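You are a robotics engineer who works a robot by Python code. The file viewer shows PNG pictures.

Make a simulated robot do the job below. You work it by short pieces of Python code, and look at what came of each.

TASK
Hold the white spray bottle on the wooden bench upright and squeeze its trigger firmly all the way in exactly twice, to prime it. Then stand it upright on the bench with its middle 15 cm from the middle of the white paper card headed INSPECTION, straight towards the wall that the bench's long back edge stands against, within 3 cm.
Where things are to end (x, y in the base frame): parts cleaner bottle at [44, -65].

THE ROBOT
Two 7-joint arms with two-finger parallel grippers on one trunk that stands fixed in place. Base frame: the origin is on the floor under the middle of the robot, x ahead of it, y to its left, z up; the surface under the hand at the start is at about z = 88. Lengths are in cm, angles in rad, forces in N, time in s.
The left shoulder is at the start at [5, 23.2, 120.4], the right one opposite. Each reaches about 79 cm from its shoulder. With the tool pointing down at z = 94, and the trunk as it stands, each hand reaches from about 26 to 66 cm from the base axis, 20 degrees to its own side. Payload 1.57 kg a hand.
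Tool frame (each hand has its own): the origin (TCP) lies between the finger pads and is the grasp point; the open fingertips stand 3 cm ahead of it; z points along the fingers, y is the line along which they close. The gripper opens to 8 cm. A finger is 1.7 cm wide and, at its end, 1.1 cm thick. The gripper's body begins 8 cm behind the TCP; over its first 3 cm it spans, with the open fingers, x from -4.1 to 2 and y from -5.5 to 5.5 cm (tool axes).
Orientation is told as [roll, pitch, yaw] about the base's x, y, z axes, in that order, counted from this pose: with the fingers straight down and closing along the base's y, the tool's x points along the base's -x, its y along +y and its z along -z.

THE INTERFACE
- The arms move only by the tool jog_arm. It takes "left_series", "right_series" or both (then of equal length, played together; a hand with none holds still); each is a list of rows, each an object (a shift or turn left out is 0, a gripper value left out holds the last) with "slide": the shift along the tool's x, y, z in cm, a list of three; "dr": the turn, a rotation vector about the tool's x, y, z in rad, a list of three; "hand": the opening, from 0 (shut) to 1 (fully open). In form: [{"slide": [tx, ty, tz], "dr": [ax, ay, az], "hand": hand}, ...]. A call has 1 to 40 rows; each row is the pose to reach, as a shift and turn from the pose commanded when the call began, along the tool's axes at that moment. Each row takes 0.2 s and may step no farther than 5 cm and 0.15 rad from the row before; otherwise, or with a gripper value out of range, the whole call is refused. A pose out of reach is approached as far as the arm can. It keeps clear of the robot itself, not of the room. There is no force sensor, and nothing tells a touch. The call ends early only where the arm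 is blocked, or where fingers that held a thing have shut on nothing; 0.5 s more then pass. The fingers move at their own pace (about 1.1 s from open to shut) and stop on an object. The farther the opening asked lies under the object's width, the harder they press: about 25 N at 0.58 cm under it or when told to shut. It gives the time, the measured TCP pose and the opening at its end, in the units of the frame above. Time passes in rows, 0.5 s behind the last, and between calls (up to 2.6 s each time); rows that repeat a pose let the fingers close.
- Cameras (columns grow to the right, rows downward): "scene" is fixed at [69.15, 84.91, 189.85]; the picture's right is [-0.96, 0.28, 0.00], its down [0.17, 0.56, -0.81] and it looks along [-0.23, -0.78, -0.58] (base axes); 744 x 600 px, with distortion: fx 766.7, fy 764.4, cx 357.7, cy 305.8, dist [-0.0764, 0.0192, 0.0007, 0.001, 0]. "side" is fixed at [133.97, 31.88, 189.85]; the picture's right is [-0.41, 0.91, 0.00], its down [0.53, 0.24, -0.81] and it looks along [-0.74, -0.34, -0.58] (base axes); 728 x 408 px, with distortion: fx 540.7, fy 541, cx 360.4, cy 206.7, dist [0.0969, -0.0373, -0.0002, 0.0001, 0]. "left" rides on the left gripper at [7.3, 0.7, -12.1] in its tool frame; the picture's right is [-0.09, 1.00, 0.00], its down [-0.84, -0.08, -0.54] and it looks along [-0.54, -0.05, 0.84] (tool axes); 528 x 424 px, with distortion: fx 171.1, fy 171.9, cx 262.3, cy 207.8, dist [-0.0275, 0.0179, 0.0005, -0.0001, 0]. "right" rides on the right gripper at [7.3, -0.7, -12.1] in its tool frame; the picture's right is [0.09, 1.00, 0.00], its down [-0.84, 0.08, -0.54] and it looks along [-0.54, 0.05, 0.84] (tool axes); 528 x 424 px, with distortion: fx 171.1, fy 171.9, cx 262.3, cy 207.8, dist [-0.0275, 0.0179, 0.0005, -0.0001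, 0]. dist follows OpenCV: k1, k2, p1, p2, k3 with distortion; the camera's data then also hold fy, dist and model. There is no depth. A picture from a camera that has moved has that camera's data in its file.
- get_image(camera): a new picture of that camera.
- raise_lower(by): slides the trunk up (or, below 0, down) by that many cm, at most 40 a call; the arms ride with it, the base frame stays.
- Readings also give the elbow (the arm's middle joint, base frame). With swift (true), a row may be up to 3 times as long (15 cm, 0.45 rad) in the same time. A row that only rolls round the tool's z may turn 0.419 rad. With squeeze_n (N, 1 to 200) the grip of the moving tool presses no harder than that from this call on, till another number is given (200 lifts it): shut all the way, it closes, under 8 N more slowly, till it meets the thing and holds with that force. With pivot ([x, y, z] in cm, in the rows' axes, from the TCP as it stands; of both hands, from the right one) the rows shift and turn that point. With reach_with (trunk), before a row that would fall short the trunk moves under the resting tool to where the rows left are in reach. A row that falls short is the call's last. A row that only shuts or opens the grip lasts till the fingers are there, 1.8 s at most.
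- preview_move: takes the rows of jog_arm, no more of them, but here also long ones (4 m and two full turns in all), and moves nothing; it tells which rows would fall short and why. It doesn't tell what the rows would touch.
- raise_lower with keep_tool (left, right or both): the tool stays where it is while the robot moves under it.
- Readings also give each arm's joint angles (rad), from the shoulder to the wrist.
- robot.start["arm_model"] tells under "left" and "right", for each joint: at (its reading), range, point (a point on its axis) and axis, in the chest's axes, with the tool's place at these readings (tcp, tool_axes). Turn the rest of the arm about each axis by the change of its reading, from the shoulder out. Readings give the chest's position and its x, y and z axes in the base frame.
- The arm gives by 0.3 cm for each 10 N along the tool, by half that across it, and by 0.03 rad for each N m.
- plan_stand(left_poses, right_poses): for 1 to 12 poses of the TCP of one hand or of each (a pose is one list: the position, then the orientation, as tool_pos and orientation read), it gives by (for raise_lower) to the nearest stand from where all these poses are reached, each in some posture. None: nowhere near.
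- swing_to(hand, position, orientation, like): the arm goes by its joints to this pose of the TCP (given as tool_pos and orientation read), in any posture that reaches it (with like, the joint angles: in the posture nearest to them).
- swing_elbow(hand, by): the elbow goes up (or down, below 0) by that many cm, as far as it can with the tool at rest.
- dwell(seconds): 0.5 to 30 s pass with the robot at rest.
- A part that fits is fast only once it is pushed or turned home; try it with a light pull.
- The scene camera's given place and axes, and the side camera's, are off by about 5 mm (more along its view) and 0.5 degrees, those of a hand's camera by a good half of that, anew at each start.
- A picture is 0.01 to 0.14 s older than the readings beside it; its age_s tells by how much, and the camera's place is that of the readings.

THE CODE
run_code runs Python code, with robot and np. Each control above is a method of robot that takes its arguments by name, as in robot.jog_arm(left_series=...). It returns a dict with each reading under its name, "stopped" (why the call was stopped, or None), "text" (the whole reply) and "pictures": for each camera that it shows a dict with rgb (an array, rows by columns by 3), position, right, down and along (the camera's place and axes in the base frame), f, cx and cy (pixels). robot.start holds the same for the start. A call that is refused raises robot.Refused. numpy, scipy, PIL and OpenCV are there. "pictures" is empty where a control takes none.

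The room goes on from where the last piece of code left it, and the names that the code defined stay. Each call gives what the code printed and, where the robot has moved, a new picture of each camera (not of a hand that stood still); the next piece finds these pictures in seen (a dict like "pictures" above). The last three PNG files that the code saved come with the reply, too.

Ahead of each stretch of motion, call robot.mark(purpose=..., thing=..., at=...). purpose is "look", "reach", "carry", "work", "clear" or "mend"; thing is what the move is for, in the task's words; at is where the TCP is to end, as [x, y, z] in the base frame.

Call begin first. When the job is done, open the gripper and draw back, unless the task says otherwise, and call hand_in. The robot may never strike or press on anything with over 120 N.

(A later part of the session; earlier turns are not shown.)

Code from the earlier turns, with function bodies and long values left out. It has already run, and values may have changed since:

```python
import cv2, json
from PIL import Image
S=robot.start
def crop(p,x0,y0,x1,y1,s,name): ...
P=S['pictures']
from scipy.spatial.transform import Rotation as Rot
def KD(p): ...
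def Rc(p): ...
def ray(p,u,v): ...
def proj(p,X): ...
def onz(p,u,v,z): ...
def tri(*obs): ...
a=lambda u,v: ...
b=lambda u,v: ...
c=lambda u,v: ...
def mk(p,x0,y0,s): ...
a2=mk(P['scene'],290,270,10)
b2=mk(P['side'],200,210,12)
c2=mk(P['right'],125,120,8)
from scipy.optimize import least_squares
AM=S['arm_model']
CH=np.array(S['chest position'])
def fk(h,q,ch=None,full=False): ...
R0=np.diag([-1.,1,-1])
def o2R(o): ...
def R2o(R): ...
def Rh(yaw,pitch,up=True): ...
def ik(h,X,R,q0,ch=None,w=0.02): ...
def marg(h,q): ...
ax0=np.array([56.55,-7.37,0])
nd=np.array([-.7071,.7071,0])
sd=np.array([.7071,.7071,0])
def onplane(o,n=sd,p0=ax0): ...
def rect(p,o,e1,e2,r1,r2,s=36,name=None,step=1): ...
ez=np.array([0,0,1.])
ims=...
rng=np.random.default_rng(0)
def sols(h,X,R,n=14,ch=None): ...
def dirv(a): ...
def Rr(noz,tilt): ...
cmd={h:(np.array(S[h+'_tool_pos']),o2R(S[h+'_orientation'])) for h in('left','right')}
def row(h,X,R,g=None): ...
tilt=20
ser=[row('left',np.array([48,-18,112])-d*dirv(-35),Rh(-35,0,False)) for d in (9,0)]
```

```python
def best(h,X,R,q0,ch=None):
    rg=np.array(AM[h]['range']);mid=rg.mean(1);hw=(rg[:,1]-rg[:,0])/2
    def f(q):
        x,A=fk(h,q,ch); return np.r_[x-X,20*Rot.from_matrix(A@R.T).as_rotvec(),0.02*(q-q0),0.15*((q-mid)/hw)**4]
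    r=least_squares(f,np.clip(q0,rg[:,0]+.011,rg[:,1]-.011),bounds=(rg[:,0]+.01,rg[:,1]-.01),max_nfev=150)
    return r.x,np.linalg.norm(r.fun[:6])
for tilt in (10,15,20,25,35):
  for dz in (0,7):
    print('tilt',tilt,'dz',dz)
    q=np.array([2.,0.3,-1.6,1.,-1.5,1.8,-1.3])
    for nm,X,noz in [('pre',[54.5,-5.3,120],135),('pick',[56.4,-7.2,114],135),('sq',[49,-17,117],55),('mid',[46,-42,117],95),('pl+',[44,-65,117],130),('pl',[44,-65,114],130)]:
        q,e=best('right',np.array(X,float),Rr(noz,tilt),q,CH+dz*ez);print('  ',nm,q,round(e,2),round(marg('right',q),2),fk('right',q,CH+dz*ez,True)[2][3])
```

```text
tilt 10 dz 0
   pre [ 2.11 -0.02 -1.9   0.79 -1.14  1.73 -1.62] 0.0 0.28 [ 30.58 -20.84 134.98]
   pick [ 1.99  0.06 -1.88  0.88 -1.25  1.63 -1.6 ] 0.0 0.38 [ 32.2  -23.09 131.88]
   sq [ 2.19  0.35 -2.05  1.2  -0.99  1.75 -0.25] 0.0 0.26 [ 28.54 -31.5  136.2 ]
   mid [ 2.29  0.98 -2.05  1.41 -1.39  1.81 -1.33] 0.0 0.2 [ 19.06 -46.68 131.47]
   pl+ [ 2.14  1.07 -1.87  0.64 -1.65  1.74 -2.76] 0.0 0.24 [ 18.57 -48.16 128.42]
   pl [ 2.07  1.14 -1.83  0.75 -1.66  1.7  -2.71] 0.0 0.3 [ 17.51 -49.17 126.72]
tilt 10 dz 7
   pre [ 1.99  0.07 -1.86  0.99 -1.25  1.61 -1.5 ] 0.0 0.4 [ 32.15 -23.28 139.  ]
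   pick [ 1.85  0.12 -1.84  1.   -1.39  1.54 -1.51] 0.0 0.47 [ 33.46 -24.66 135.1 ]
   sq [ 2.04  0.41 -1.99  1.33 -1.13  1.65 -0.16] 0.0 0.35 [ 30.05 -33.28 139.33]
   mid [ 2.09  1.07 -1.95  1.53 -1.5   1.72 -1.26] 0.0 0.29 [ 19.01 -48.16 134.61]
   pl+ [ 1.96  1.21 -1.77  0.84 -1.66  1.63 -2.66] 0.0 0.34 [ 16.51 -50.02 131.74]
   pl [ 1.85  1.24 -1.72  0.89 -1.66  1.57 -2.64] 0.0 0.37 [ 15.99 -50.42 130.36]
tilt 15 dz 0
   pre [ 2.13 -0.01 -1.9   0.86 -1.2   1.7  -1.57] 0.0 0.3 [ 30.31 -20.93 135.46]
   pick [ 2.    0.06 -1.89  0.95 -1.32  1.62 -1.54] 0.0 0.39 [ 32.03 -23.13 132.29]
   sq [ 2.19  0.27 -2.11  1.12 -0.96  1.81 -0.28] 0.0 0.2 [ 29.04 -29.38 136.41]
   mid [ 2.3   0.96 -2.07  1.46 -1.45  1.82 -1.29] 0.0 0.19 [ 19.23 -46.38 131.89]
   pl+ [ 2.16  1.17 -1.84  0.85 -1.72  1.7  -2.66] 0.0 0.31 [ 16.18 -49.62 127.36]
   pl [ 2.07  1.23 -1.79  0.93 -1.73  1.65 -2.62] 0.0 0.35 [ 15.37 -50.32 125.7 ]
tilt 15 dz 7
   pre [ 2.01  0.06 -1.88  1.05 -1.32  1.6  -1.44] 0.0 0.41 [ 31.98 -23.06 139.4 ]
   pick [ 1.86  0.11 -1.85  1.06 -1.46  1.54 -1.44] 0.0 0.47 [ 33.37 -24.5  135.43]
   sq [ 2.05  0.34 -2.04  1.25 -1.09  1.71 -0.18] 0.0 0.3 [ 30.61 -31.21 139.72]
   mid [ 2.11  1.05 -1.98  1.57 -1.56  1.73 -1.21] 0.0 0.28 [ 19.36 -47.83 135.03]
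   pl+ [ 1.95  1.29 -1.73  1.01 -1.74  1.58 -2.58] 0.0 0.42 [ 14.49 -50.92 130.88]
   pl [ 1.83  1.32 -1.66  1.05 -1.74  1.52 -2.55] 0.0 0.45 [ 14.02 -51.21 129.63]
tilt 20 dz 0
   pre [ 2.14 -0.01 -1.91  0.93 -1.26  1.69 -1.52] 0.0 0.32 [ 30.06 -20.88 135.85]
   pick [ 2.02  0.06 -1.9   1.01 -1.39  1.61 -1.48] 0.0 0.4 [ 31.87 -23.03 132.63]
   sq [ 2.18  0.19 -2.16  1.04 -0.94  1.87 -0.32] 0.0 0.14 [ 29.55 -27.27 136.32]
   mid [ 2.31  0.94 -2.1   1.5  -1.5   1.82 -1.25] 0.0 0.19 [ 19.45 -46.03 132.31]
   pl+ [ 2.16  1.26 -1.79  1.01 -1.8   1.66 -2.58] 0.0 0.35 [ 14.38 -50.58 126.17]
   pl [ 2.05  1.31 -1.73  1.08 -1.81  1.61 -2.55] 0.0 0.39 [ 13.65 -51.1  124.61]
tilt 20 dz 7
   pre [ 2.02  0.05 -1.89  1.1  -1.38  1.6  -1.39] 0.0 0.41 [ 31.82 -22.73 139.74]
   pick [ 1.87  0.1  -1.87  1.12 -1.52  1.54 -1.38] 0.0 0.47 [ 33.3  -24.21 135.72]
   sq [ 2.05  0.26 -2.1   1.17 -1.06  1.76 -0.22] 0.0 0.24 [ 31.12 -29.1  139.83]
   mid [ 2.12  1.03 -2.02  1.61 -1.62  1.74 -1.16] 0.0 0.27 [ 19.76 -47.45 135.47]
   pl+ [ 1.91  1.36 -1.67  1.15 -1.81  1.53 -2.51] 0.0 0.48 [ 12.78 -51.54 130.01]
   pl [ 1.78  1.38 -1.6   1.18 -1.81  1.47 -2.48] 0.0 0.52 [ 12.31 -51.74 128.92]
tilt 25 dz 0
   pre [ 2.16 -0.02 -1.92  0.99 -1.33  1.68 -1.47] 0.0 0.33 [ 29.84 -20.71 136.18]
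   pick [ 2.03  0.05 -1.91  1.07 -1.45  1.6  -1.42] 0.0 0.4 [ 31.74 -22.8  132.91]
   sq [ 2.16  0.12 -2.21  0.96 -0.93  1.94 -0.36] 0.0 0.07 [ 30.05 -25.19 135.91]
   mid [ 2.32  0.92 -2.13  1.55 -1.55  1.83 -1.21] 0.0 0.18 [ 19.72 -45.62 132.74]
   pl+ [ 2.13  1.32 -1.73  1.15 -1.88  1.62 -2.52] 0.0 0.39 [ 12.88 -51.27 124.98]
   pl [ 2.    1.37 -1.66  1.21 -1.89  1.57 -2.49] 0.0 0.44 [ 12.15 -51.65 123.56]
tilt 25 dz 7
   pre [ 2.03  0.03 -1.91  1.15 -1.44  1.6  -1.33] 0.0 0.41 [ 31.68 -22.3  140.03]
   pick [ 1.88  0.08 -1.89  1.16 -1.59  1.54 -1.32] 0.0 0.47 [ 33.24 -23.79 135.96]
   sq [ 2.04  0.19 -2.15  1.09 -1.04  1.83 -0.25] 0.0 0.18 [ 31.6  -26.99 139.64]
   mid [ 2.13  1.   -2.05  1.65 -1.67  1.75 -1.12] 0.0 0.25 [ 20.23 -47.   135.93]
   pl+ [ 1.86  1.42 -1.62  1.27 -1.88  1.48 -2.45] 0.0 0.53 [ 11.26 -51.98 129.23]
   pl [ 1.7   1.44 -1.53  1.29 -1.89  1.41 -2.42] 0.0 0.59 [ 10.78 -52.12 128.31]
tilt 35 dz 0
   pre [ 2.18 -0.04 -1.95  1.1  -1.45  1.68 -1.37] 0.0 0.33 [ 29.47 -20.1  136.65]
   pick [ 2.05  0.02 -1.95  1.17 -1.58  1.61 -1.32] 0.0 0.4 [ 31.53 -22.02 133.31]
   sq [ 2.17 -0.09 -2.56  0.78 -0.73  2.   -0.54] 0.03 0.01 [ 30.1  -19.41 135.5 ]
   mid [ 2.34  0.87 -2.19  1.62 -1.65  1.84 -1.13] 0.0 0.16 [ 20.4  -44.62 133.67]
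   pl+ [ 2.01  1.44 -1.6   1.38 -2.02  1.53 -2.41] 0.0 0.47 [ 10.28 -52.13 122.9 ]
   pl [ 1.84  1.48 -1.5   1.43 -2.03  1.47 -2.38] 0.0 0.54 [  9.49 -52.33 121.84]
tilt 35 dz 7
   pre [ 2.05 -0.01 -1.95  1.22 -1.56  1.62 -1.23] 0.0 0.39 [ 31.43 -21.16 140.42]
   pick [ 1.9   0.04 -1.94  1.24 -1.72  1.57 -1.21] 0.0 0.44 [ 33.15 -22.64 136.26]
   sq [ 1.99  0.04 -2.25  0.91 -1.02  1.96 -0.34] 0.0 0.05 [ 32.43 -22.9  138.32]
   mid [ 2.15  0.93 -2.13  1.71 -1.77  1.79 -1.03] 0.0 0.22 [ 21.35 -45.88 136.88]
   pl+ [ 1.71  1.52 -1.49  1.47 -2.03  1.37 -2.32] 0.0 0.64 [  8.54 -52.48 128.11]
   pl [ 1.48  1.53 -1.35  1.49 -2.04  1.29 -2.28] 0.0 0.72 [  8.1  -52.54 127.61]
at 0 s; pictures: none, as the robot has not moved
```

```python
TILT=15
G=np.array([56.5,-7.35,114.0]);Rg=Rr(135,TILT)
pre=G-8*Rg[:,2]
qpre,e=best('right',pre,Rg,np.array([2.,0.3,-1.6,1.,-1.5,1.8,-1.3]));print(pre,qpre,e)
q0=np.array(S['right_joint angles'])
for s in np.linspace(0,1,11):
    X,A,pts=fk('right',q0+(qpre-q0)*s,full=True);t=np.clip((X-cmd['right'][0])@(pre-cmd['right'][0])/np.sum((pre-cmd['right'][0])**2),0,1)
    print(round(s,1),X,A[:,2],pts[3],round(np.linalg.norm(X-cmd['right'][0]-t*(pre-cmd['right'][0])),1))
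ql=np.array(S['left_joint angles'])
for up in (False,True):
  for phi in (-35,-45):
    s=sols('left',np.array([50,-15,111])-9*dirv(phi),Rh(phi,0,up),n=16)
    print(up,phi)
    for q in sorted(s,key=lambda q:np.abs(q-ql).sum())[:6]: print('   ',q,round(marg('left',q),2),fk('left',q,full=True)[2][3])
    print('  best',best('left',np.array([50,-15,111])-9*dirv(phi),Rh(phi,0,up),ql))
def tips(h,X,A,w):
    return [X+A@np.array([0,sg*(w/2+.55),3]) for sg in(-1,1)]
def mark_crop(p,pts,r=30,s=7):
    uv=proj(p,pts);c0=np.round(uv.mean(0)).astype(int)-r
    M=np.array([[s,0,-c0[0]*s],[0,s,-c0[1]*s]],float)
    im=cv2.warpAffine(np.ascontiguousarray(p['rgb']),M,(2*r*s,2*r*s),flags=cv2.INTER_CUBIC)
    for u in uv: cv2.circle(im,tuple(int(v) for v in np.round((u-c0)*s)),3,(255,0,0),-1)
    return im,c0
ims=[]
for k in('scene','side'):
    r_=[]
    for h in('left','right'):
        im,c0=mark_crop(P[k],tips(h,*cmd[h],8),r=42,s=6);r_.append(im);print(k,h,c0)
    ims.append(np.hstack(r_))
Image.fromarray(np.vstack(ims)).save('a.png')
```

```text
[ 55.04  -5.89 121.73] [ 2.14 -0.04 -1.91  0.77 -1.19  1.74 -1.63] 0.0017741718408964841
0.0 [ 23.47 -33.65 114.89] [-0. -0. -1.] [  2.05 -51.27 129.07] 0.1
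0.1 [ 27.31 -33.29 114.61] [ 0.03  0.24 -0.97] [  4.53 -52.49 124.01] 2.4
0.2 [ 31.46 -32.06 113.99] [ 0.02  0.43 -0.9 ] [  8.48 -52.49 119.94] 4.5
0.3 [ 35.74 -29.56 113.26] [-0.03  0.55 -0.84] [ 13.43 -51.29 117.33] 6.1
0.4 [ 39.79 -25.79 112.69] [-0.1   0.6  -0.79] [ 18.79 -48.96 116.44] 6.9
0.5 [ 43.27 -21.16 112.38] [-0.18  0.59 -0.79] [ 23.9  -45.62 117.32] 7.2
0.6 [ 46.08 -16.37 112.38] [-0.22  0.51 -0.83] [ 28.17 -41.43 119.76] 7.3
0.7 [ 48.43 -12.14 112.78] [-0.22  0.39 -0.9 ] [ 31.12 -36.58 123.37] 7.4
0.8 [ 50.67  -9.   114.  ] [-0.15  0.22 -0.96] [ 32.45 -31.29 127.62] 6.8
0.9 [ 52.98  -7.04 116.72] [-0.01  0.02 -1.  ] [ 32.05 -25.77 131.94] 4.6
1.0 [ 55.04  -5.89 121.73] [ 0.18 -0.18 -0.97] [ 30.06 -20.22 135.75] 0.0
False -35
    [ 0.9   0.28 -1.37  2.16  2.74  1.14 -1.93] 0.12 [ 27.87  29.5  102.92]
    [ 1.05  0.3  -1.5   2.16 -0.39 -1.19  1.36] 0.35 [ 29.93  30.01 106.23]
    [ 0.72  0.23 -1.22  2.16 -0.41 -1.06  1.02] 0.35 [24.67 28.14 99.02]
    [ 1.54  0.24 -1.9   2.16 -0.28 -1.36  1.84] 0.35 [ 34.02  28.3  118.83]
    [ 0.18 -0.11 -0.81  2.16 -0.28 -0.83  0.25] 0.29 [11.6  18.57 92.08]
    [ 0.06 -0.23 -0.74  2.16 -0.21 -0.78  0.02] 0.17 [ 8.22 15.2  92.25]
  best (array([ 2.4 , -0.39, -2.38,  2.16, -2.85,  1.41, -0.32]), np.float64(2.15896439278722))
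False -45
    [ 1.01  0.45 -1.39  2.16  2.85  0.85 -1.84] 0.01 [ 28.28  34.37 106.17]
    [ 1.58  0.4  -1.94  2.16 -0.39 -1.04  1.93] 0.35 [ 32.82  33.04 119.94]
    [ 0.51  0.24 -0.92  2.16 -0.04 -0.76  0.57] 0.35 [20.15 28.79 95.76]
    [ 0.35  0.11 -0.78  2.16  0.08 -0.76  0.26] 0.35 [16.48 25.   93.34]
    [ 0.2  -0.07 -0.64  2.16  0.2  -0.8  -0.07] 0.33 [12.43 20.04 92.08]
    [ 0.14 -0.16 -0.59  2.16  0.25 -0.82 -0.22] 0.25 [10.66 17.57 92.06]
  best (array([ 0.38,  0.14, -0.72,  2.15, -2.85,  0.75, -2.99]), np.float64(1.6825290809949922))
True -35
    [ 1.01  0.3  -1.47  2.16 -0.39 -1.18 -1.82] 0.35 [ 29.46  29.93 105.4 ]
    [ 0.69  0.22 -1.2   2.16 -0.41 -1.05 -2.16] 0.35 [24.03 27.8  98.39]
    [ 1.63  0.2  -1.98  2.16 -0.25 -1.38 -1.2 ] 0.35 [ 34.2   27.34 121.38]
    [ 1.04  0.3  -1.49  2.16  2.75  1.19  1.35] 0.11 [ 29.82  29.99 106.02]
    [ 0.57  0.17 -1.1   2.16  2.74  1.    0.84] 0.12 [21.61 26.39 96.28]
    [ 0.22 -0.07 -0.84  2.16  2.84  0.84  0.32] 0.02 [12.7  19.56 92.21]
  best (array([ 1.  ,  0.29, -1.45,  2.16, -0.39, -1.17, -1.84]), np.float64(0.00043187530123442615))
True -45
    [ 1.16  0.47 -1.54  2.16 -0.33 -0.89 -1.67] 0.35 [ 29.92  34.73 109.63]
    [ 0.99  0.45 -1.38  2.16 -0.28 -0.84 -1.86] 0.35 [ 28.08  34.29 105.79]
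    [ 0.75  0.38 -1.15  2.16 -0.18 -0.79 -2.18] 0.35 [ 24.67  32.46 100.51]
    [ 0.69  0.35 -1.09  2.16 -0.15 -0.78 -2.27] 0.35 [23.68 31.76 99.28]
    [ 0.43  0.18 -0.85  2.16  0.02 -0.76 -2.73] 0.28 [18.31 26.97 94.4 ]
    [ 2.16 -0.04 -2.48  2.16 -0.31 -1.3  -0.46] 0.09 [ 30.33  20.95 135.43]
  best (array([ 1.1 ,  0.46, -1.48,  2.16, -0.32, -0.88, -1.73]), np.float64(0.0004033086803445161))
scene left [440 457]
scene right [368 211]
side left [520 195]
side right [268 126]
at 0 s; pictures: a.png
```

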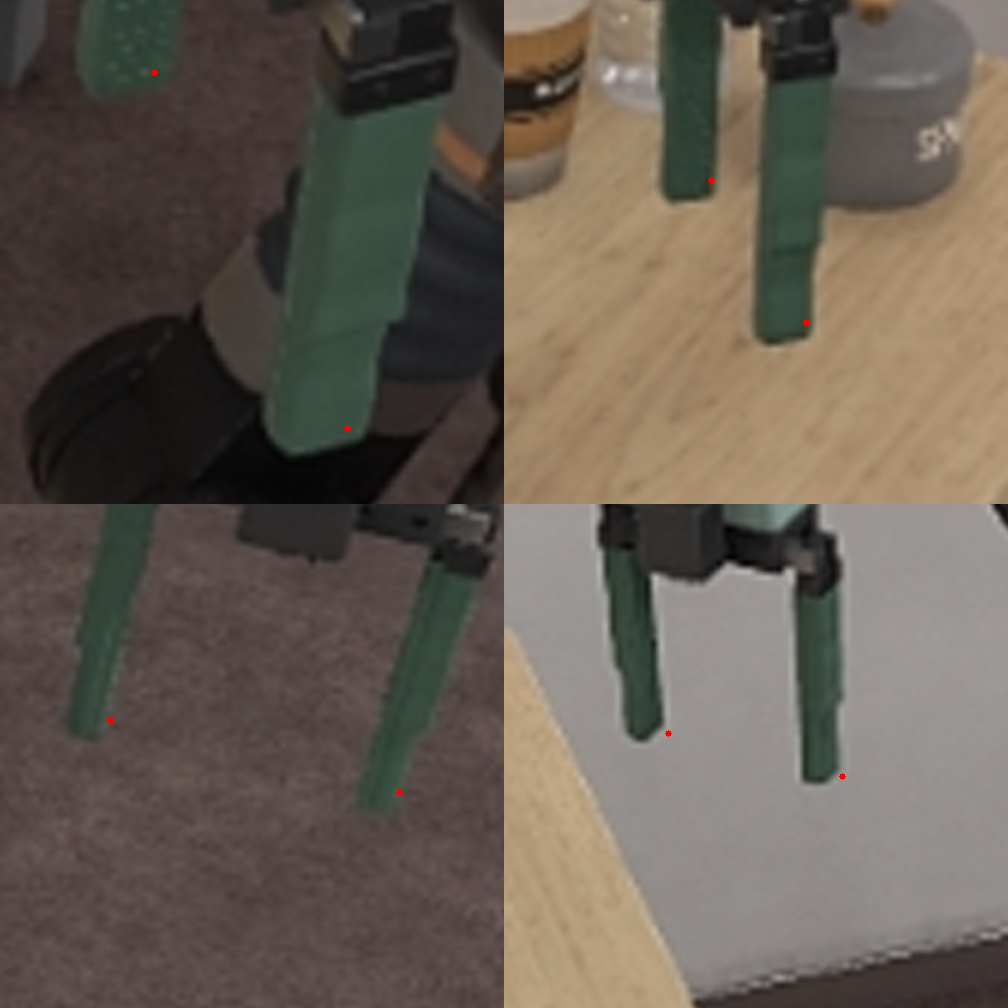

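```python
known=[]
def addtips(k,h,c0,s,uvs,pose,w=8):
    for X,(u,v) in zip(tips(h,*pose,w),uvs): known.append((k,X,np.array(c0)+np.array([u,v])/s))
addtips('scene','left',[440,457],6,[(128,80),(318,428)],cmd['left'])
addtips('scene','right',[368,211],6,[(185,190),(279,333)],cmd['right'])
addtips('side','left',[520,195],6,[(86,226),(376,298)],cmd['left'])
addtips('side','right',[268,126],6,[(139,226),(315,270)],cmd['right'])
nameof={id(P[k]):k for k in P}
tracks=dict(tip=[a(424,393),b(494,350),c(424,450)],sf=[a(422,175),b(482,143),c(197,632)],sr=[a(205,110),b(255,203),c(172,730)],noz=[a(480,233),c(255,553)],col=[a(298,295),b(347,343)],
 c0=[a2(422,160),b2(212,205),c2(122,323)],c1=[a2(700,250),b2(510,143),c2(270,145)],c2=[a2(435,532),b2(610,430)],c3=[a2(143,435),b2(292,505)],
 TR=[a(426,738),b(522,680),c(712,275)],BR=[a(438,905),b(522,842),c(808,195)],TL=[a(158,628),b(223,760)],bar=[a(285,835),b(388,868)],cor=[(P['scene'],292,182),(P['side'],81,178)])
def adj(p,x):
    q=dict(p);R=Rot.from_rotvec(x[3:]).as_matrix()@Rc(p);q['right'],q['down'],q['along']=R;q['position']=np.array(p['position'])+Rc(p).T@x[:3];return q
cams=['scene','side','left','right']
def bundle():
    X0=np.array([tri(*o)[0] for o in tracks.values()])
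    def f(x):
        cx={k:x[6*i:6*i+6] for i,k in enumerate(cams)};Xs=x[24:].reshape(-1,3);r=[]
        for k in cams: r+=list(cx[k]/(np.array([.4,.4,.7,.006,.006,.006])*(1 if k in('scene','side') else .55)))
        for k,X,uv in known: r+=list((proj(adj(P[k],cx[k]),X)[0]-uv)/.7)
        for X,o in zip(Xs,tracks.values()):
            for p,u,v in o: r+=list((proj(adj(p,cx[nameof[id(p)]]),X)[0]-[u,v])/.7)
        return np.array(r)
    r=least_squares(f,np.r_[np.zeros(24),X0.ravel()],x_scale='jac')
    return {k:r.x[6*i:6*i+6] for i,k in enumerate(cams)},dict(zip(tracks,r.x[24:].reshape(-1,3))),np.sqrt(np.mean(r.fun**2))
CX,XS,rms=bundle();print(rms)
for k in CX:print(k,CX[k][:3],np.degrees(CX[k][3:]))
for k,X in XS.items():print(k,X,np.array([(X-ax0)@nd,(X-ax0)@sd]))
print('card',np.mean([XS['c%d'%i] for i in range(4)],0))
mid=np.array([45,-16,122.]);Rm=Rr(142,10)
qm,e=best('right',mid,Rm,qpre);print(qm,e)
for s in np.linspace(0,1,11):
    X,A,pts=fk('right',q0+(qm-q0)*s,full=True);print(round(s,1),X,A[:,2],tips('r',X,A,8)[1])
```

```text
0.466404359633507
scene [ 0.02 -0.01 -0.4 ] [-0.11 -0.28 -0.  ]
side [ 0.17 -0.16  0.43] [ 0.04 -0.32  0.35]
left [ 0.09 -0.07  0.05] [-0.03 -0.02 -0.01]
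right [-0.    0.18  0.21] [ 0.1  -0.02  0.06]
tip [ 53.4  -3.6 107.9] [4.89 0.44]
sf [ 53.2   -3.85 115.  ] [4.86 0.12]
sr [ 57.77  -8.46 114.52] [-1.64  0.09]
noz [ 51.92  -2.65 113.71] [6.61 0.06]
col [ 56.15  -6.61 109.27] [0.82 0.25]
c0 [ 31.29 -61.61  87.8 ] [-20.5  -56.22]
c1 [ 25.96 -56.25  87.72] [-12.93 -56.2 ]
c2 [ 34.98 -47.05  88.03] [-12.81 -43.31]
c3 [ 40.38 -52.41  88.03] [-20.41 -43.28]
TR [54.38 -2.01 96.55] [5.32 2.26]
BR [54.45 -1.83 89.89] [5.4  2.43]
TL [60.66 -8.36 96.49] [-3.61  2.2 ]
bar [58.15 -4.47 91.25] [0.92 3.18]
cor [  28.2  -118.89   87.7 ] [-58.81 -98.9 ]
card [ 33.15 -54.33  87.9 ]
[ 2.35  0.51 -1.92  1.54 -1.08  1.67 -1.55] 0.0005981324994243728
0.0 [ 23.47 -33.65 114.89] [-0. -0. -1.] [ 23.46 -29.1  111.88]
0.1 [ 25.65 -32.94 114.52] [ 0.03  0.17 -0.98] [ 26.21 -27.97 112.37]
0.2 [ 28.13 -31.56 114.28] [ 0.03  0.32 -0.95] [ 29.02 -26.37 112.88]
0.3 [ 30.73 -29.49 114.3 ] [ 0.02  0.42 -0.91] [ 31.78 -24.21 113.44]
0.4 [ 33.27 -26.83 114.62] [-0.02  0.47 -0.88] [ 34.36 -21.53 114.02]
0.5 [ 35.57 -23.83 115.19] [-0.06  0.47 -0.88] [ 36.67 -18.53 114.56]
0.6 [ 37.57 -20.82 115.92] [-0.08  0.43 -0.9 ] [ 38.72 -15.58 114.99]
0.7 [ 39.36 -18.2  116.76] [-0.08  0.34 -0.94] [ 40.69 -13.12 115.3 ]
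0.8 [ 41.12 -16.35 117.82] [-0.04  0.22 -0.97] [ 42.84 -11.62 115.73]
0.9 [ 43.01 -15.57 119.4 ] [ 0.03  0.07 -1.  ] [ 45.36 -11.43 116.74]
1.0 [ 45. -16. 122.] [ 0.14 -0.11 -0.98] [ 48.21 -12.74 119.05]
at 0 s; pictures: none, as the robot has not moved
```

```python
G=np.array([55.75,-6.45,114.2])
robot.mark(purpose='reach',thing='white spray bottle',at=G.tolist())
r=robot.swing_to(hand='right',position=mid.tolist(),orientation=R2o(Rm).tolist(),like=qm.tolist())
print(r['text']);cmd['right']=(mid,Rm);last=r
```

```text
time_s: 3.9
left_tool_pos: [39.14, 33.2, 124.14]
left_orientation: [-0.001, 0.0, -0.001]
left_grip_width: 7.96
left_joint angles: [2.342, 1.009, -1.772, 1.599, -1.133, 2.009, -2.496]
left_elbow: [17.52, 47.25, 131.98]
right_tool_pos: [45.02, -16.0, 122.15]
right_orientation: [-0.005, -0.173, -0.665]
right_grip_width: 7.98
right_joint angles: [2.391, 0.49, -1.976, 1.539, -1.044, 1.642, -1.562]
right_elbow: [23.99, -35.33, 139.31]
trunk travel left (down, up): [-37.3, 7.0]
chest position: [-0.03, 0.02, 120.47]
chest axes: [[1.0, 0.0, 0.0001], [0.0, 1.0, 0.0], [-0.0001, 0.0, 1.0]]
at 4 s; pictures: scene, right, side
```

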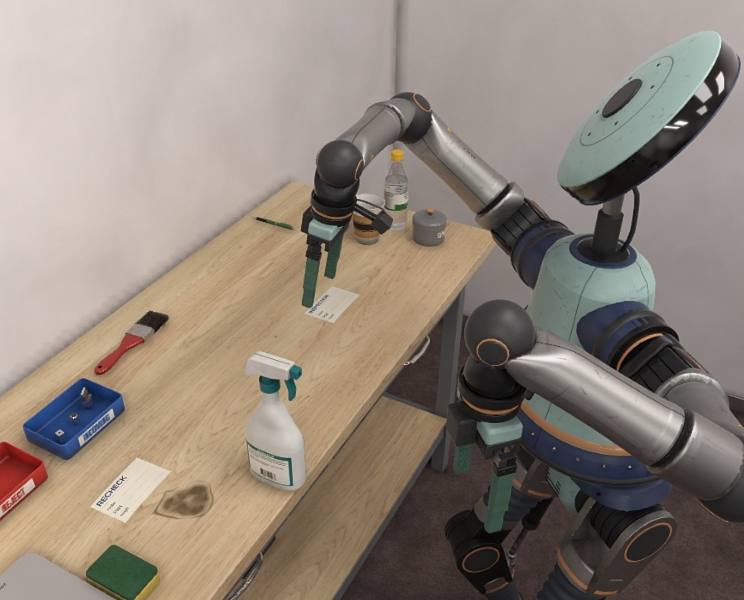

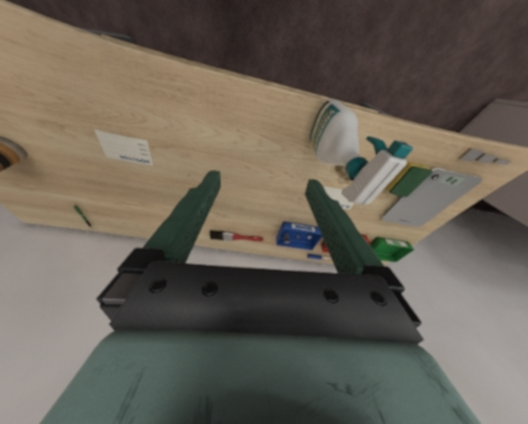

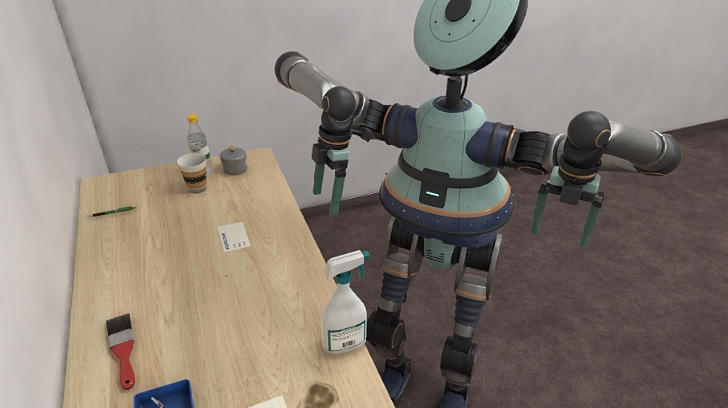

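```python
P1=dict(seen)
def cal(D,k): return adj(D[k],CX[k])
def meas(r,h): return np.array(r[h+'_tool_pos']),o2R(r[h+'_orientation'])
im,c0=mark_crop(cal(P1,'right'),[XS[k] for k in('tip','sf','sr','noz','col')],r=60,s=8);print(c0);Image.fromarray(im).save('a.png')
ims=[]
for k in('scene','side'):
    im,c0=mark_crop(cal(P1,k),tips('r',*meas(last,'right'),8),r=36,s=7);ims.append(im);print(k,c0)
Image.fromarray(np.hstack(ims)).save('b.png')
im,c0=mark_crop(cal(P1,'right'),[meas(last,'right')[0]+meas(last,'right')[1]@np.array([x,y,3]) for x in(-.85,.85) for y in(-5.1,-4,4,5.1)],r=70,s=7);print(c0);Image.fromarray(im).save('c.png')
ser=[row('right',X,Rr(noz,TILT)) for X,noz in [(G-6*Rg[:,2],135),(G,135),(G+3*ez,135),([50,-15,118],55),([44,-65,117],125),([44,-65,114],125)]]
print(robot.preview_move(right_series=ser)['text'])
```

```text
[315 103]
scene [281 253]
side [289 167]
[191 114]
every row is in reach
at 4 s; pictures: scene, side, a.png, b.png, c.png
```

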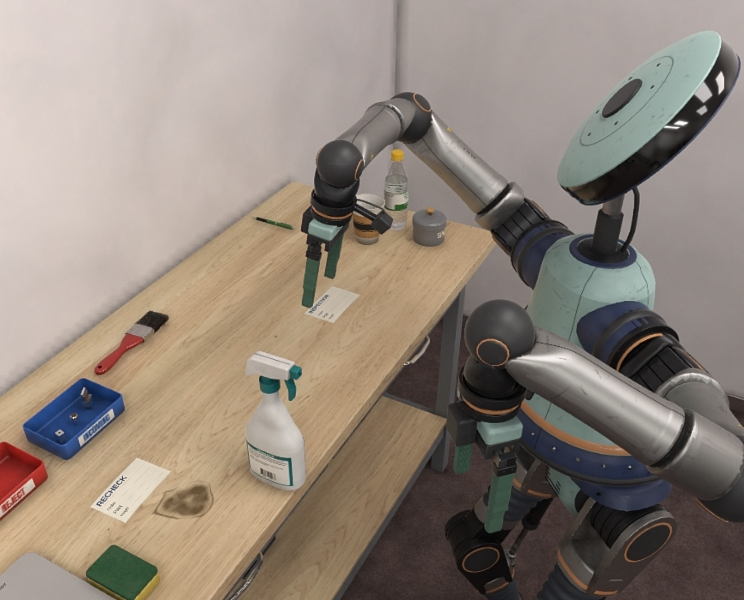

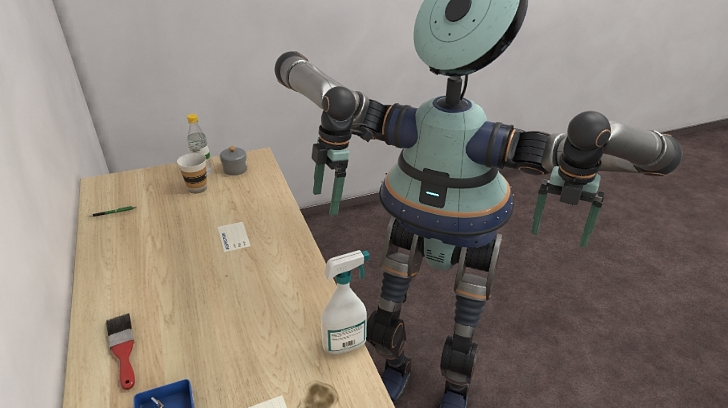

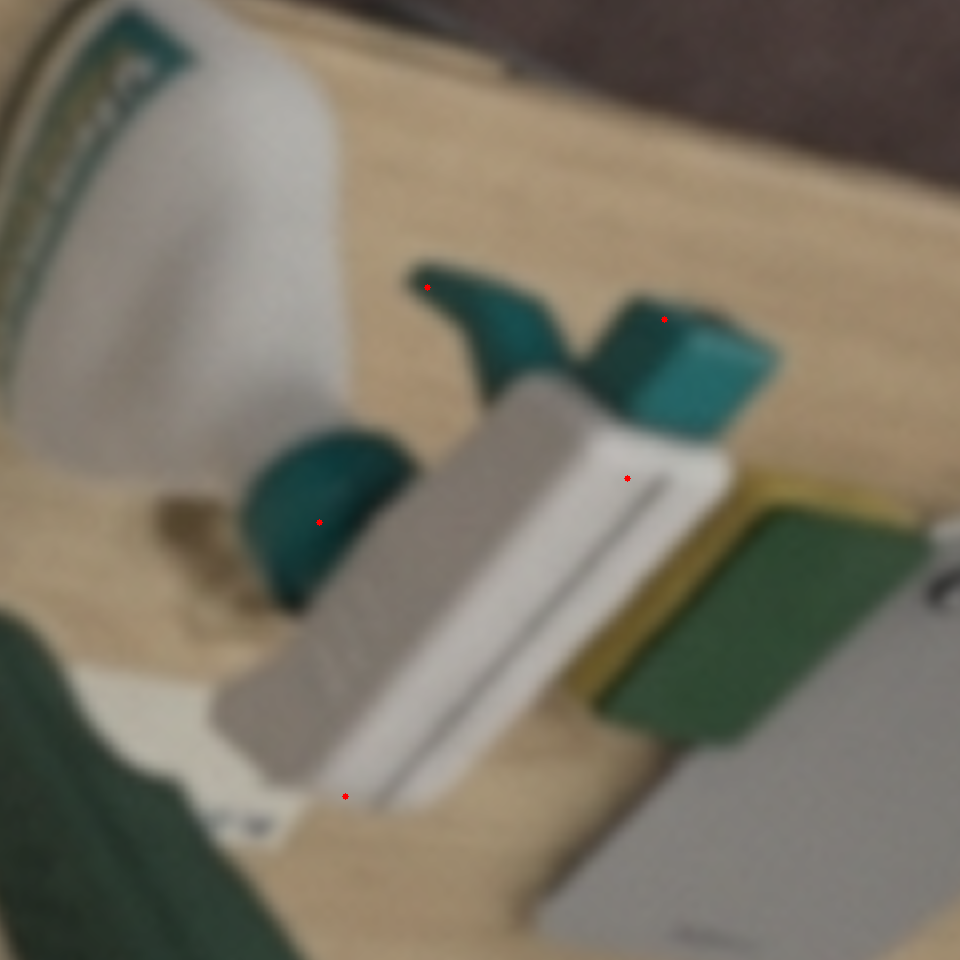

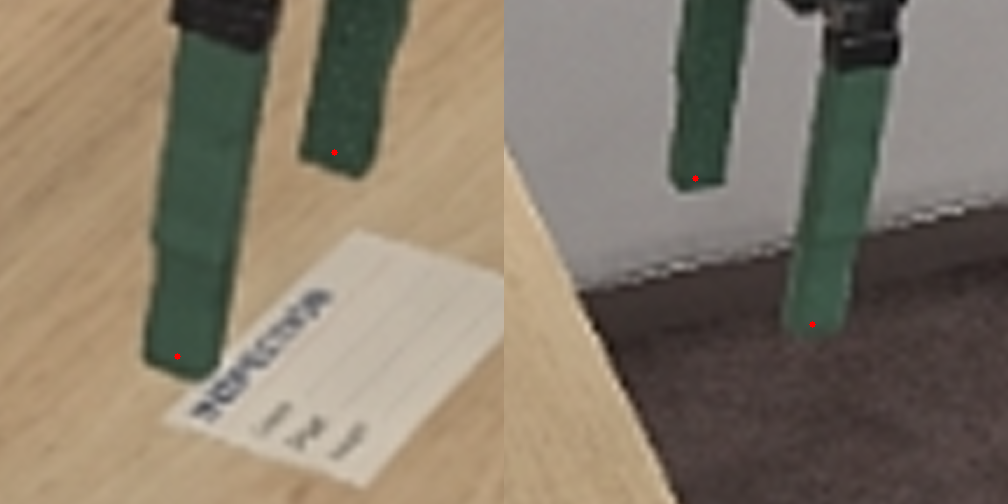

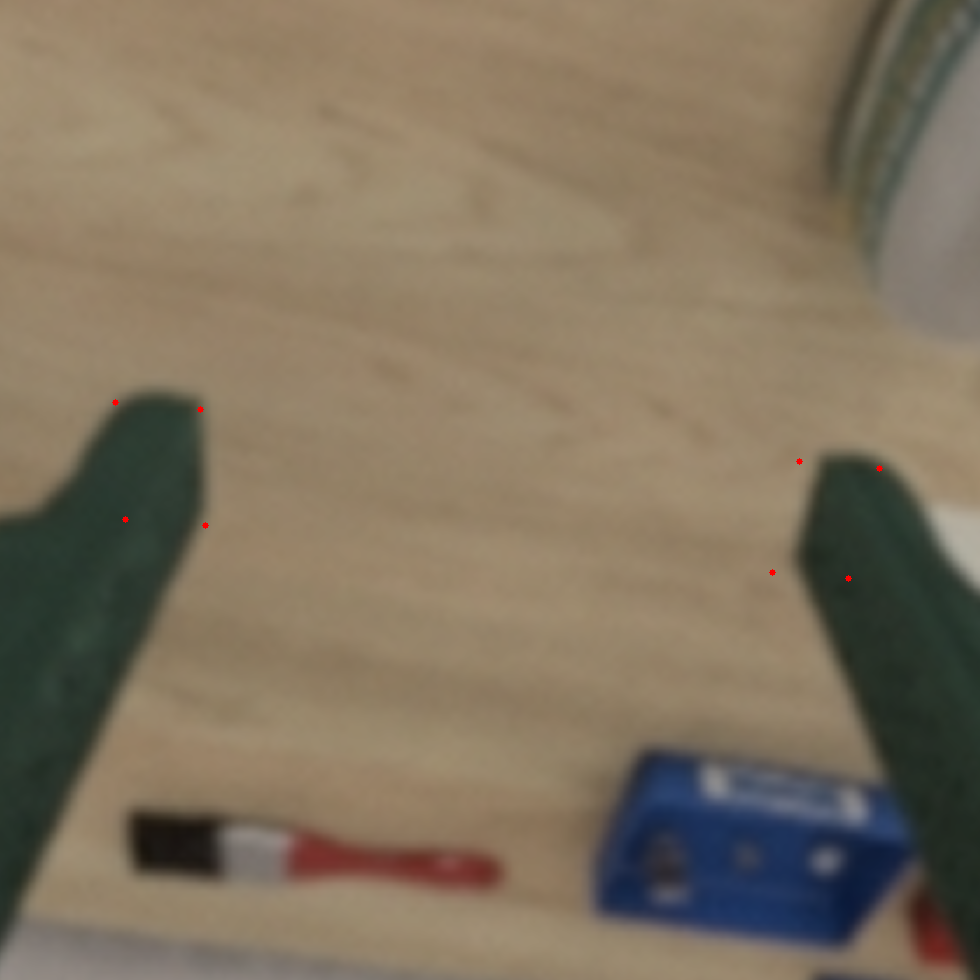

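```python
from scipy.spatial.transform import Slerp
def slerp(A,B,s): return A@Rot.from_rotvec(s*Rot.from_matrix(A.T@B).as_rotvec()).as_matrix()
def ease(n): t=np.arange(1,n+1)/n; return .5*t+.5*(3*t*t-2*t**3)
def bez(pts,s):
    p=[np.array(x,float) for x in pts]
    while len(p)>1:p=[(1-s)*u+s*v for u,v in zip(p,p[1:])]
    return p[0]
def go(left=None,right=None,**kw):
    global last
    args={}
    for h,pl in(('left',left),('right',right)):
        if pl: args[h+'_series']=[row(h,*p) for p in pl]
    r=robot.jog_arm(**args,**kw);last=r
    for h,pl in(('left',left),('right',right)):
        if pl: cmd[h]=(np.array(pl[-1][0],float),pl[-1][1])
    print('t',r['time_s'],'stopped',r['stopped'],'chest',r['chest position'])
    for h in('left','right'):
        X,A=meas(r,h);print(h,X,'err',X-cmd[h][0],np.degrees(Rot.from_matrix(A@cmd[h][1].T).as_rotvec()),'w',r[h+'_grip_width'],r[h+'_joint angles'])
    if r['stopped'] or not r['text'].startswith('time_s'): print(r['text'])
    return r
G=np.array([55.9,-6.3,114.2]);pre=G-5.5*Rg[:,2]
X0,A0=cmd['right']
go(right=[(bez([X0,[52.5,-7.3,122],pre],s),slerp(A0,Rg,s),0.75) for s in ease(6)]);
```

```text
t 5.6 stopped None chest [-0.02, 0.02, 120.47]
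left [ 39.14  33.2  124.15] err [-0.01  0.    0.01] [0. 0. 0.] w 7.96 [2.342, 1.009, -1.772, 1.599, -1.133, 2.009, -2.496]
right [ 54.87  -5.36 119.41] err [-0.02 -0.07 -0.1 ] [ 0.19  0.03 -0.06] w 5.99 [2.15, -0.03, -1.993, 0.853, -1.122, 1.656, -1.59]
at 6 s; pictures: scene, right, side
```

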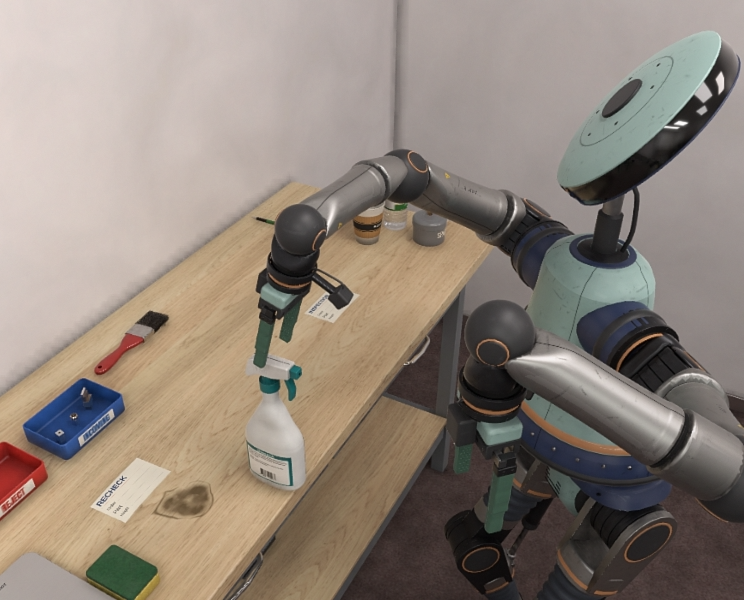

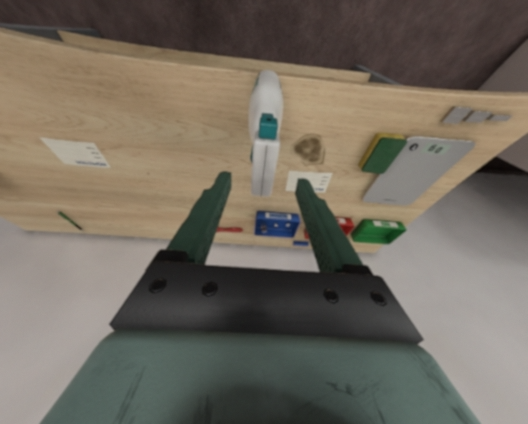

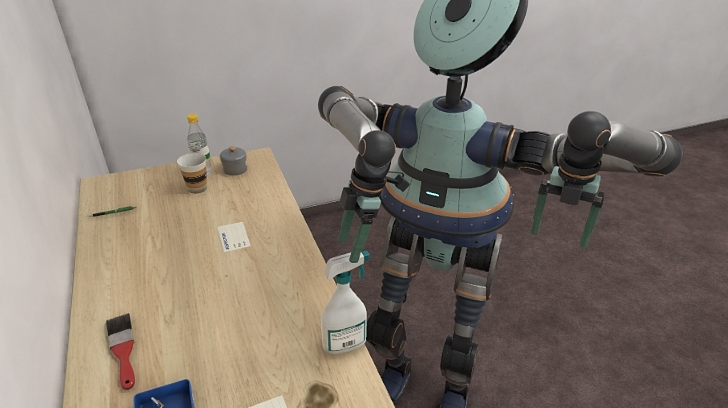

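```python
P2=dict(seen);X,A=meas(last,'right')
im,c0=mark_crop(cal(P2,'right'),[XS[k] for k in('sf','sr','noz')]+[X+A@np.array([x,y,3]) for x in(-.85,.85) for y in(-3,0,3)],r=60,s=8);print(c0);Image.fromarray(im).save('a.png')
ims=[]
for k in('scene','side'):
    im,c1=mark_crop(cal(P2,k),tips('r',X,A,6),r=36,s=7);ims.append(im);print(k,c1)
Image.fromarray(np.hstack(ims)).save('b.png')
```

```text
[202 114]
scene [235 315]
side [311 214]
at 6 s; pictures: a.png, b.png
```

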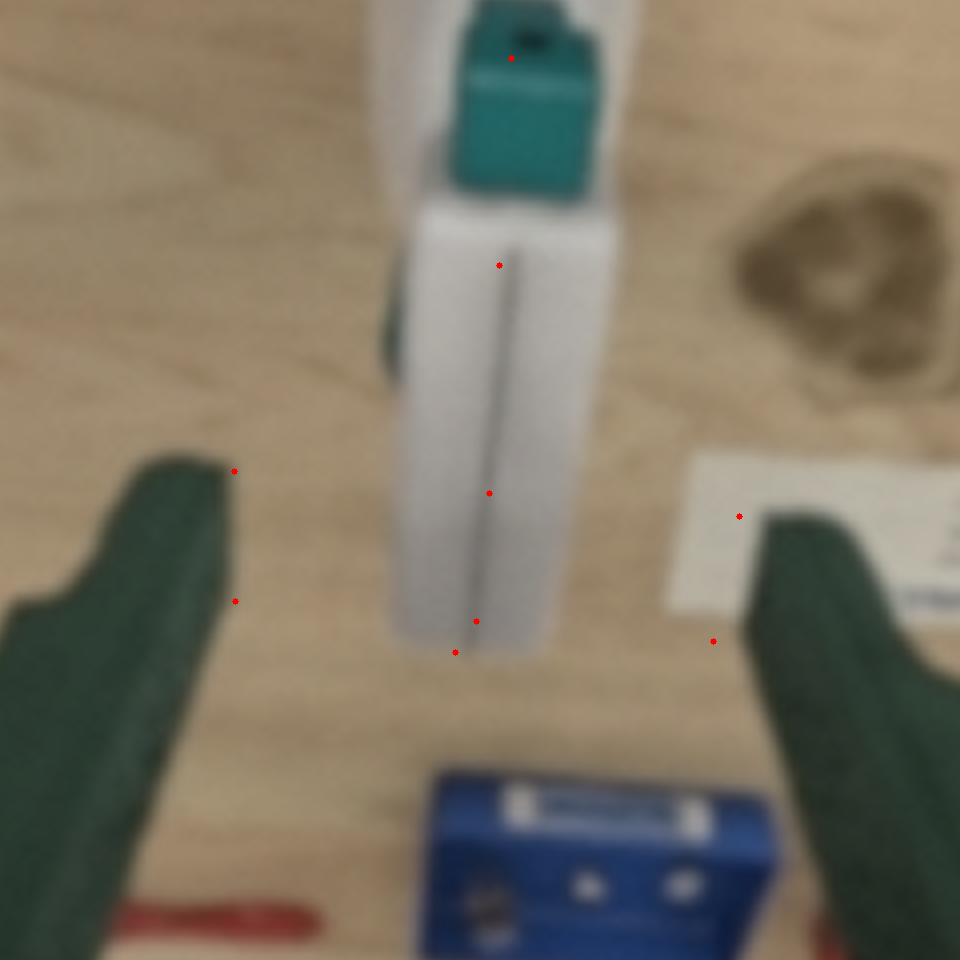

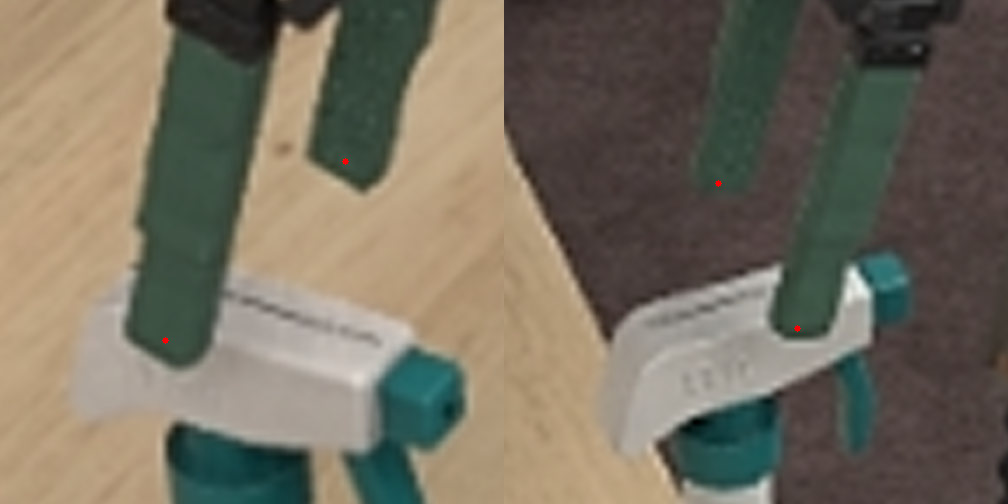

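```python
G=ax0+1.2*nd+0.18*sd+114.1*ez
robot.mark(purpose='reach',thing='white spray bottle',at=G.tolist())
X0,A0=cmd['right']
go(right=[(X0+(G-X0)*s,Rg,0.75-0.2*s) for s in ease(5)]+[(G,Rg,0.0)]);
```

```text
t 7.5 stopped None chest [-0.09, -0.05, 120.35]
left [ 39.16  33.21 124.14] err [0.01 0.01 0.  ] [0. 0. 0.] w 7.96 [2.344, 1.007, -1.772, 1.597, -1.133, 2.011, -2.496]
right [ 55.74  -6.38 114.17] err [-0.09  0.01  0.07] [ 0.11 -0.05 -0.  ] w 2.39 [2.096, 0.019, -2.058, 0.97, -1.14, 1.532, -1.545]
at 8 s; pictures: scene, right, side
```

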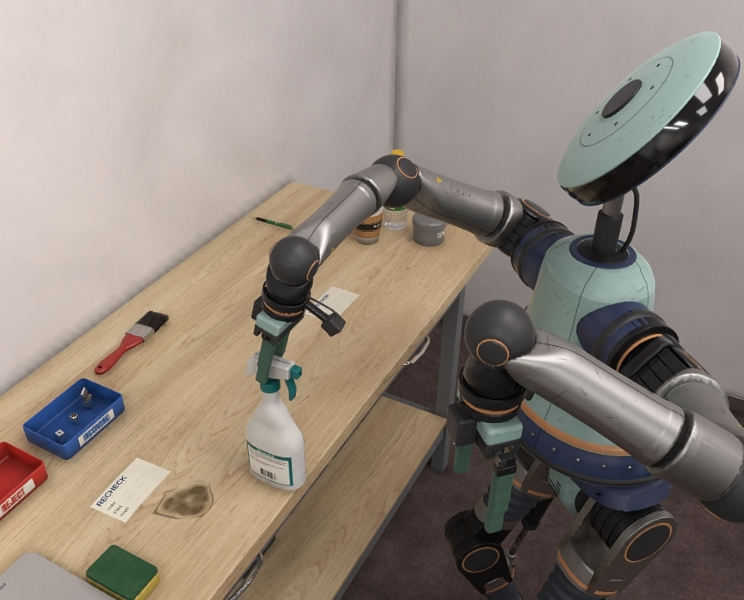

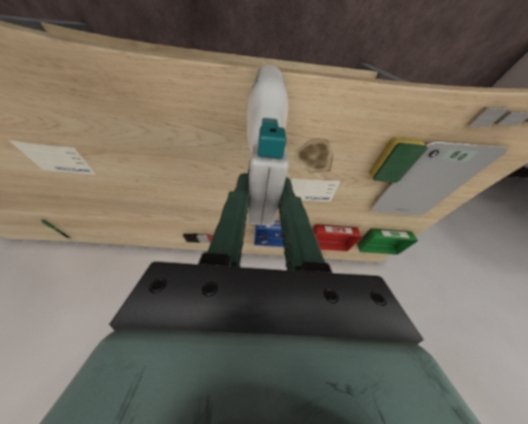

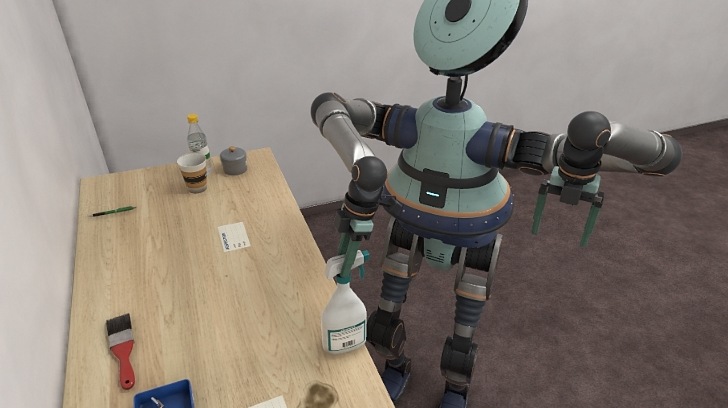

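```python
P3=dict(seen);Xg,Ag=meas(last,'right')
NOZ=55;PHI=NOZ-90
Q=np.array([51.,-14.5,117.3]);Rq=Rr(NOZ,TILT)
print('right',best('right',Q,Rq,np.array(last['right_joint angles'])))
n2=dirv(NOZ);f2=dirv(PHI)
axq=Q-0.4*n2;axq[2]=0
T=axq+1.45*n2+(108.5+3.0)*ez;Rl=Rh(PHI,0,True)
Lpre=T-7.5*f2
qlp,e=best('left',Lpre,Rl,np.array([1.4,.4,-1.7,2.1,-.4,-1.2,-1.5]));print(Lpre,qlp,e,best('left',T,Rl,qlp))
ql=np.array(last['left_joint angles'])
pl=[]
for s in np.linspace(0,1,21):
    X,A,pts=fk('left',ql+(qlp-ql)*s,full=True);t=np.clip((X-cmd['left'][0])@(Lpre-cmd['left'][0])/np.sum((Lpre-cmd['left'][0])**2),0,1)
    print(round(s,2),X,A[:,2],A[:,0],round(np.linalg.norm(X-cmd['left'][0]-t*(Lpre-cmd['left'][0])),1));pl.append((X,A))
print('A',robot.preview_move(left_series=[row('left',*p) for p in pl[1:]]+[row('left',T,Rl)])['text'])
print('B',robot.preview_move(left_series=[row('left',Lpre,Rl)]+[row('left',T,Rl)])['text'])
print('C',robot.preview_move(left_series=[row('left',Lpre,Rh(PHI,0,False))]+[row('left',T,Rh(PHI,0,False))])['text'])
```

```text
right (array([ 2.14,  0.14, -2.11,  0.92, -0.96,  1.85, -0.34]), np.float64(0.0018166845799230443))
[ 45.46  -9.34 111.5 ] [ 1.12  0.33 -1.5   2.1  -0.34 -1.12 -1.73] 0.0002209346875789892 (array([ 1.18,  0.19, -1.47,  1.78, -0.3 , -0.95, -1.69]), np.float64(9.783462894183545e-05))
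0.0 [ 39.09  33.21 124.23] [ 0.  0. -1.] [-1.  0. -0.] 0.1
0.05 [ 41.18  29.11 122.52] [ 0.04 -0.1  -0.99] [-1.    0.02 -0.05] 1.4
0.1 [ 42.78  24.81 120.96] [ 0.07 -0.2  -0.98] [-1.    0.03 -0.08] 2.4
0.15 [ 43.9   20.42 119.6 ] [ 0.09 -0.32 -0.94] [-0.99  0.03 -0.1 ] 2.9
0.2 [ 44.58  16.02 118.5 ] [ 0.09 -0.43 -0.9 ] [-0.99  0.02 -0.11] 2.9
0.25 [ 44.87  11.74 117.68] [ 0.09 -0.55 -0.83] [-0.99 -0.   -0.1 ] 2.5
0.3 [ 44.87   7.65 117.16] [ 0.08 -0.65 -0.75] [-1.   -0.03 -0.08] 2.0
0.35 [ 44.66   3.84 116.94] [ 0.07 -0.75 -0.66] [-1.   -0.07 -0.03] 1.9
0.4 [ 44.34   0.37 116.98] [ 0.07 -0.83 -0.56] [-0.99 -0.1   0.03] 2.5
0.45 [ 44.    -2.68 117.25] [ 0.07 -0.89 -0.44] [-0.99 -0.13  0.11] 3.6
0.5 [ 43.72  -5.3  117.65] [ 0.09 -0.94 -0.33] [-0.97 -0.16  0.2 ] 4.8
0.55 [ 43.57  -7.46 118.1 ] [ 0.12 -0.97 -0.22] [-0.93 -0.18  0.3 ] 6.0
0.6 [ 43.57  -9.16 118.52] [ 0.17 -0.98 -0.11] [-0.89 -0.2   0.41] 6.9
0.65 [ 43.75 -10.41 118.79] [ 0.23 -0.97 -0.01] [-0.82 -0.2   0.53] 7.5
0.7 [ 44.07 -11.24 118.83] [ 0.31 -0.95  0.06] [-0.74 -0.2   0.64] 7.7
0.75 [ 44.5  -11.67 118.55] [ 0.39 -0.91  0.12] [-0.65 -0.18  0.74] 7.5
0.8 [ 44.97 -11.75 117.91] [ 0.49 -0.86  0.15] [-0.53 -0.16  0.83] 6.9
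0.85 [ 45.39 -11.51 116.87] [ 0.58 -0.8   0.15] [-0.41 -0.13  0.9 ] 5.8
0.9 [ 45.67 -11.01 115.43] [ 0.67 -0.73  0.12] [-0.28 -0.09  0.96] 4.3
0.95 [ 45.72 -10.27 113.62] [ 0.75 -0.65  0.07] [-0.14 -0.05  0.99] 2.3
1.0 [ 45.46  -9.34 111.5 ] [ 0.82 -0.57  0.  ] [-0.  0.  1.] 0.0
A every row is in reach
B every row is in reach
C left hand would fall short: row 1, 2 (row 1: joint 5 at its end (1 is at the shoulder); short by 8.2 cm and 0.314 rad; another posture of the arm reaches the last pose; with reach_with the robot looks for a place from which the rows are in reach)
at 8 s; pictures: scene, side
```

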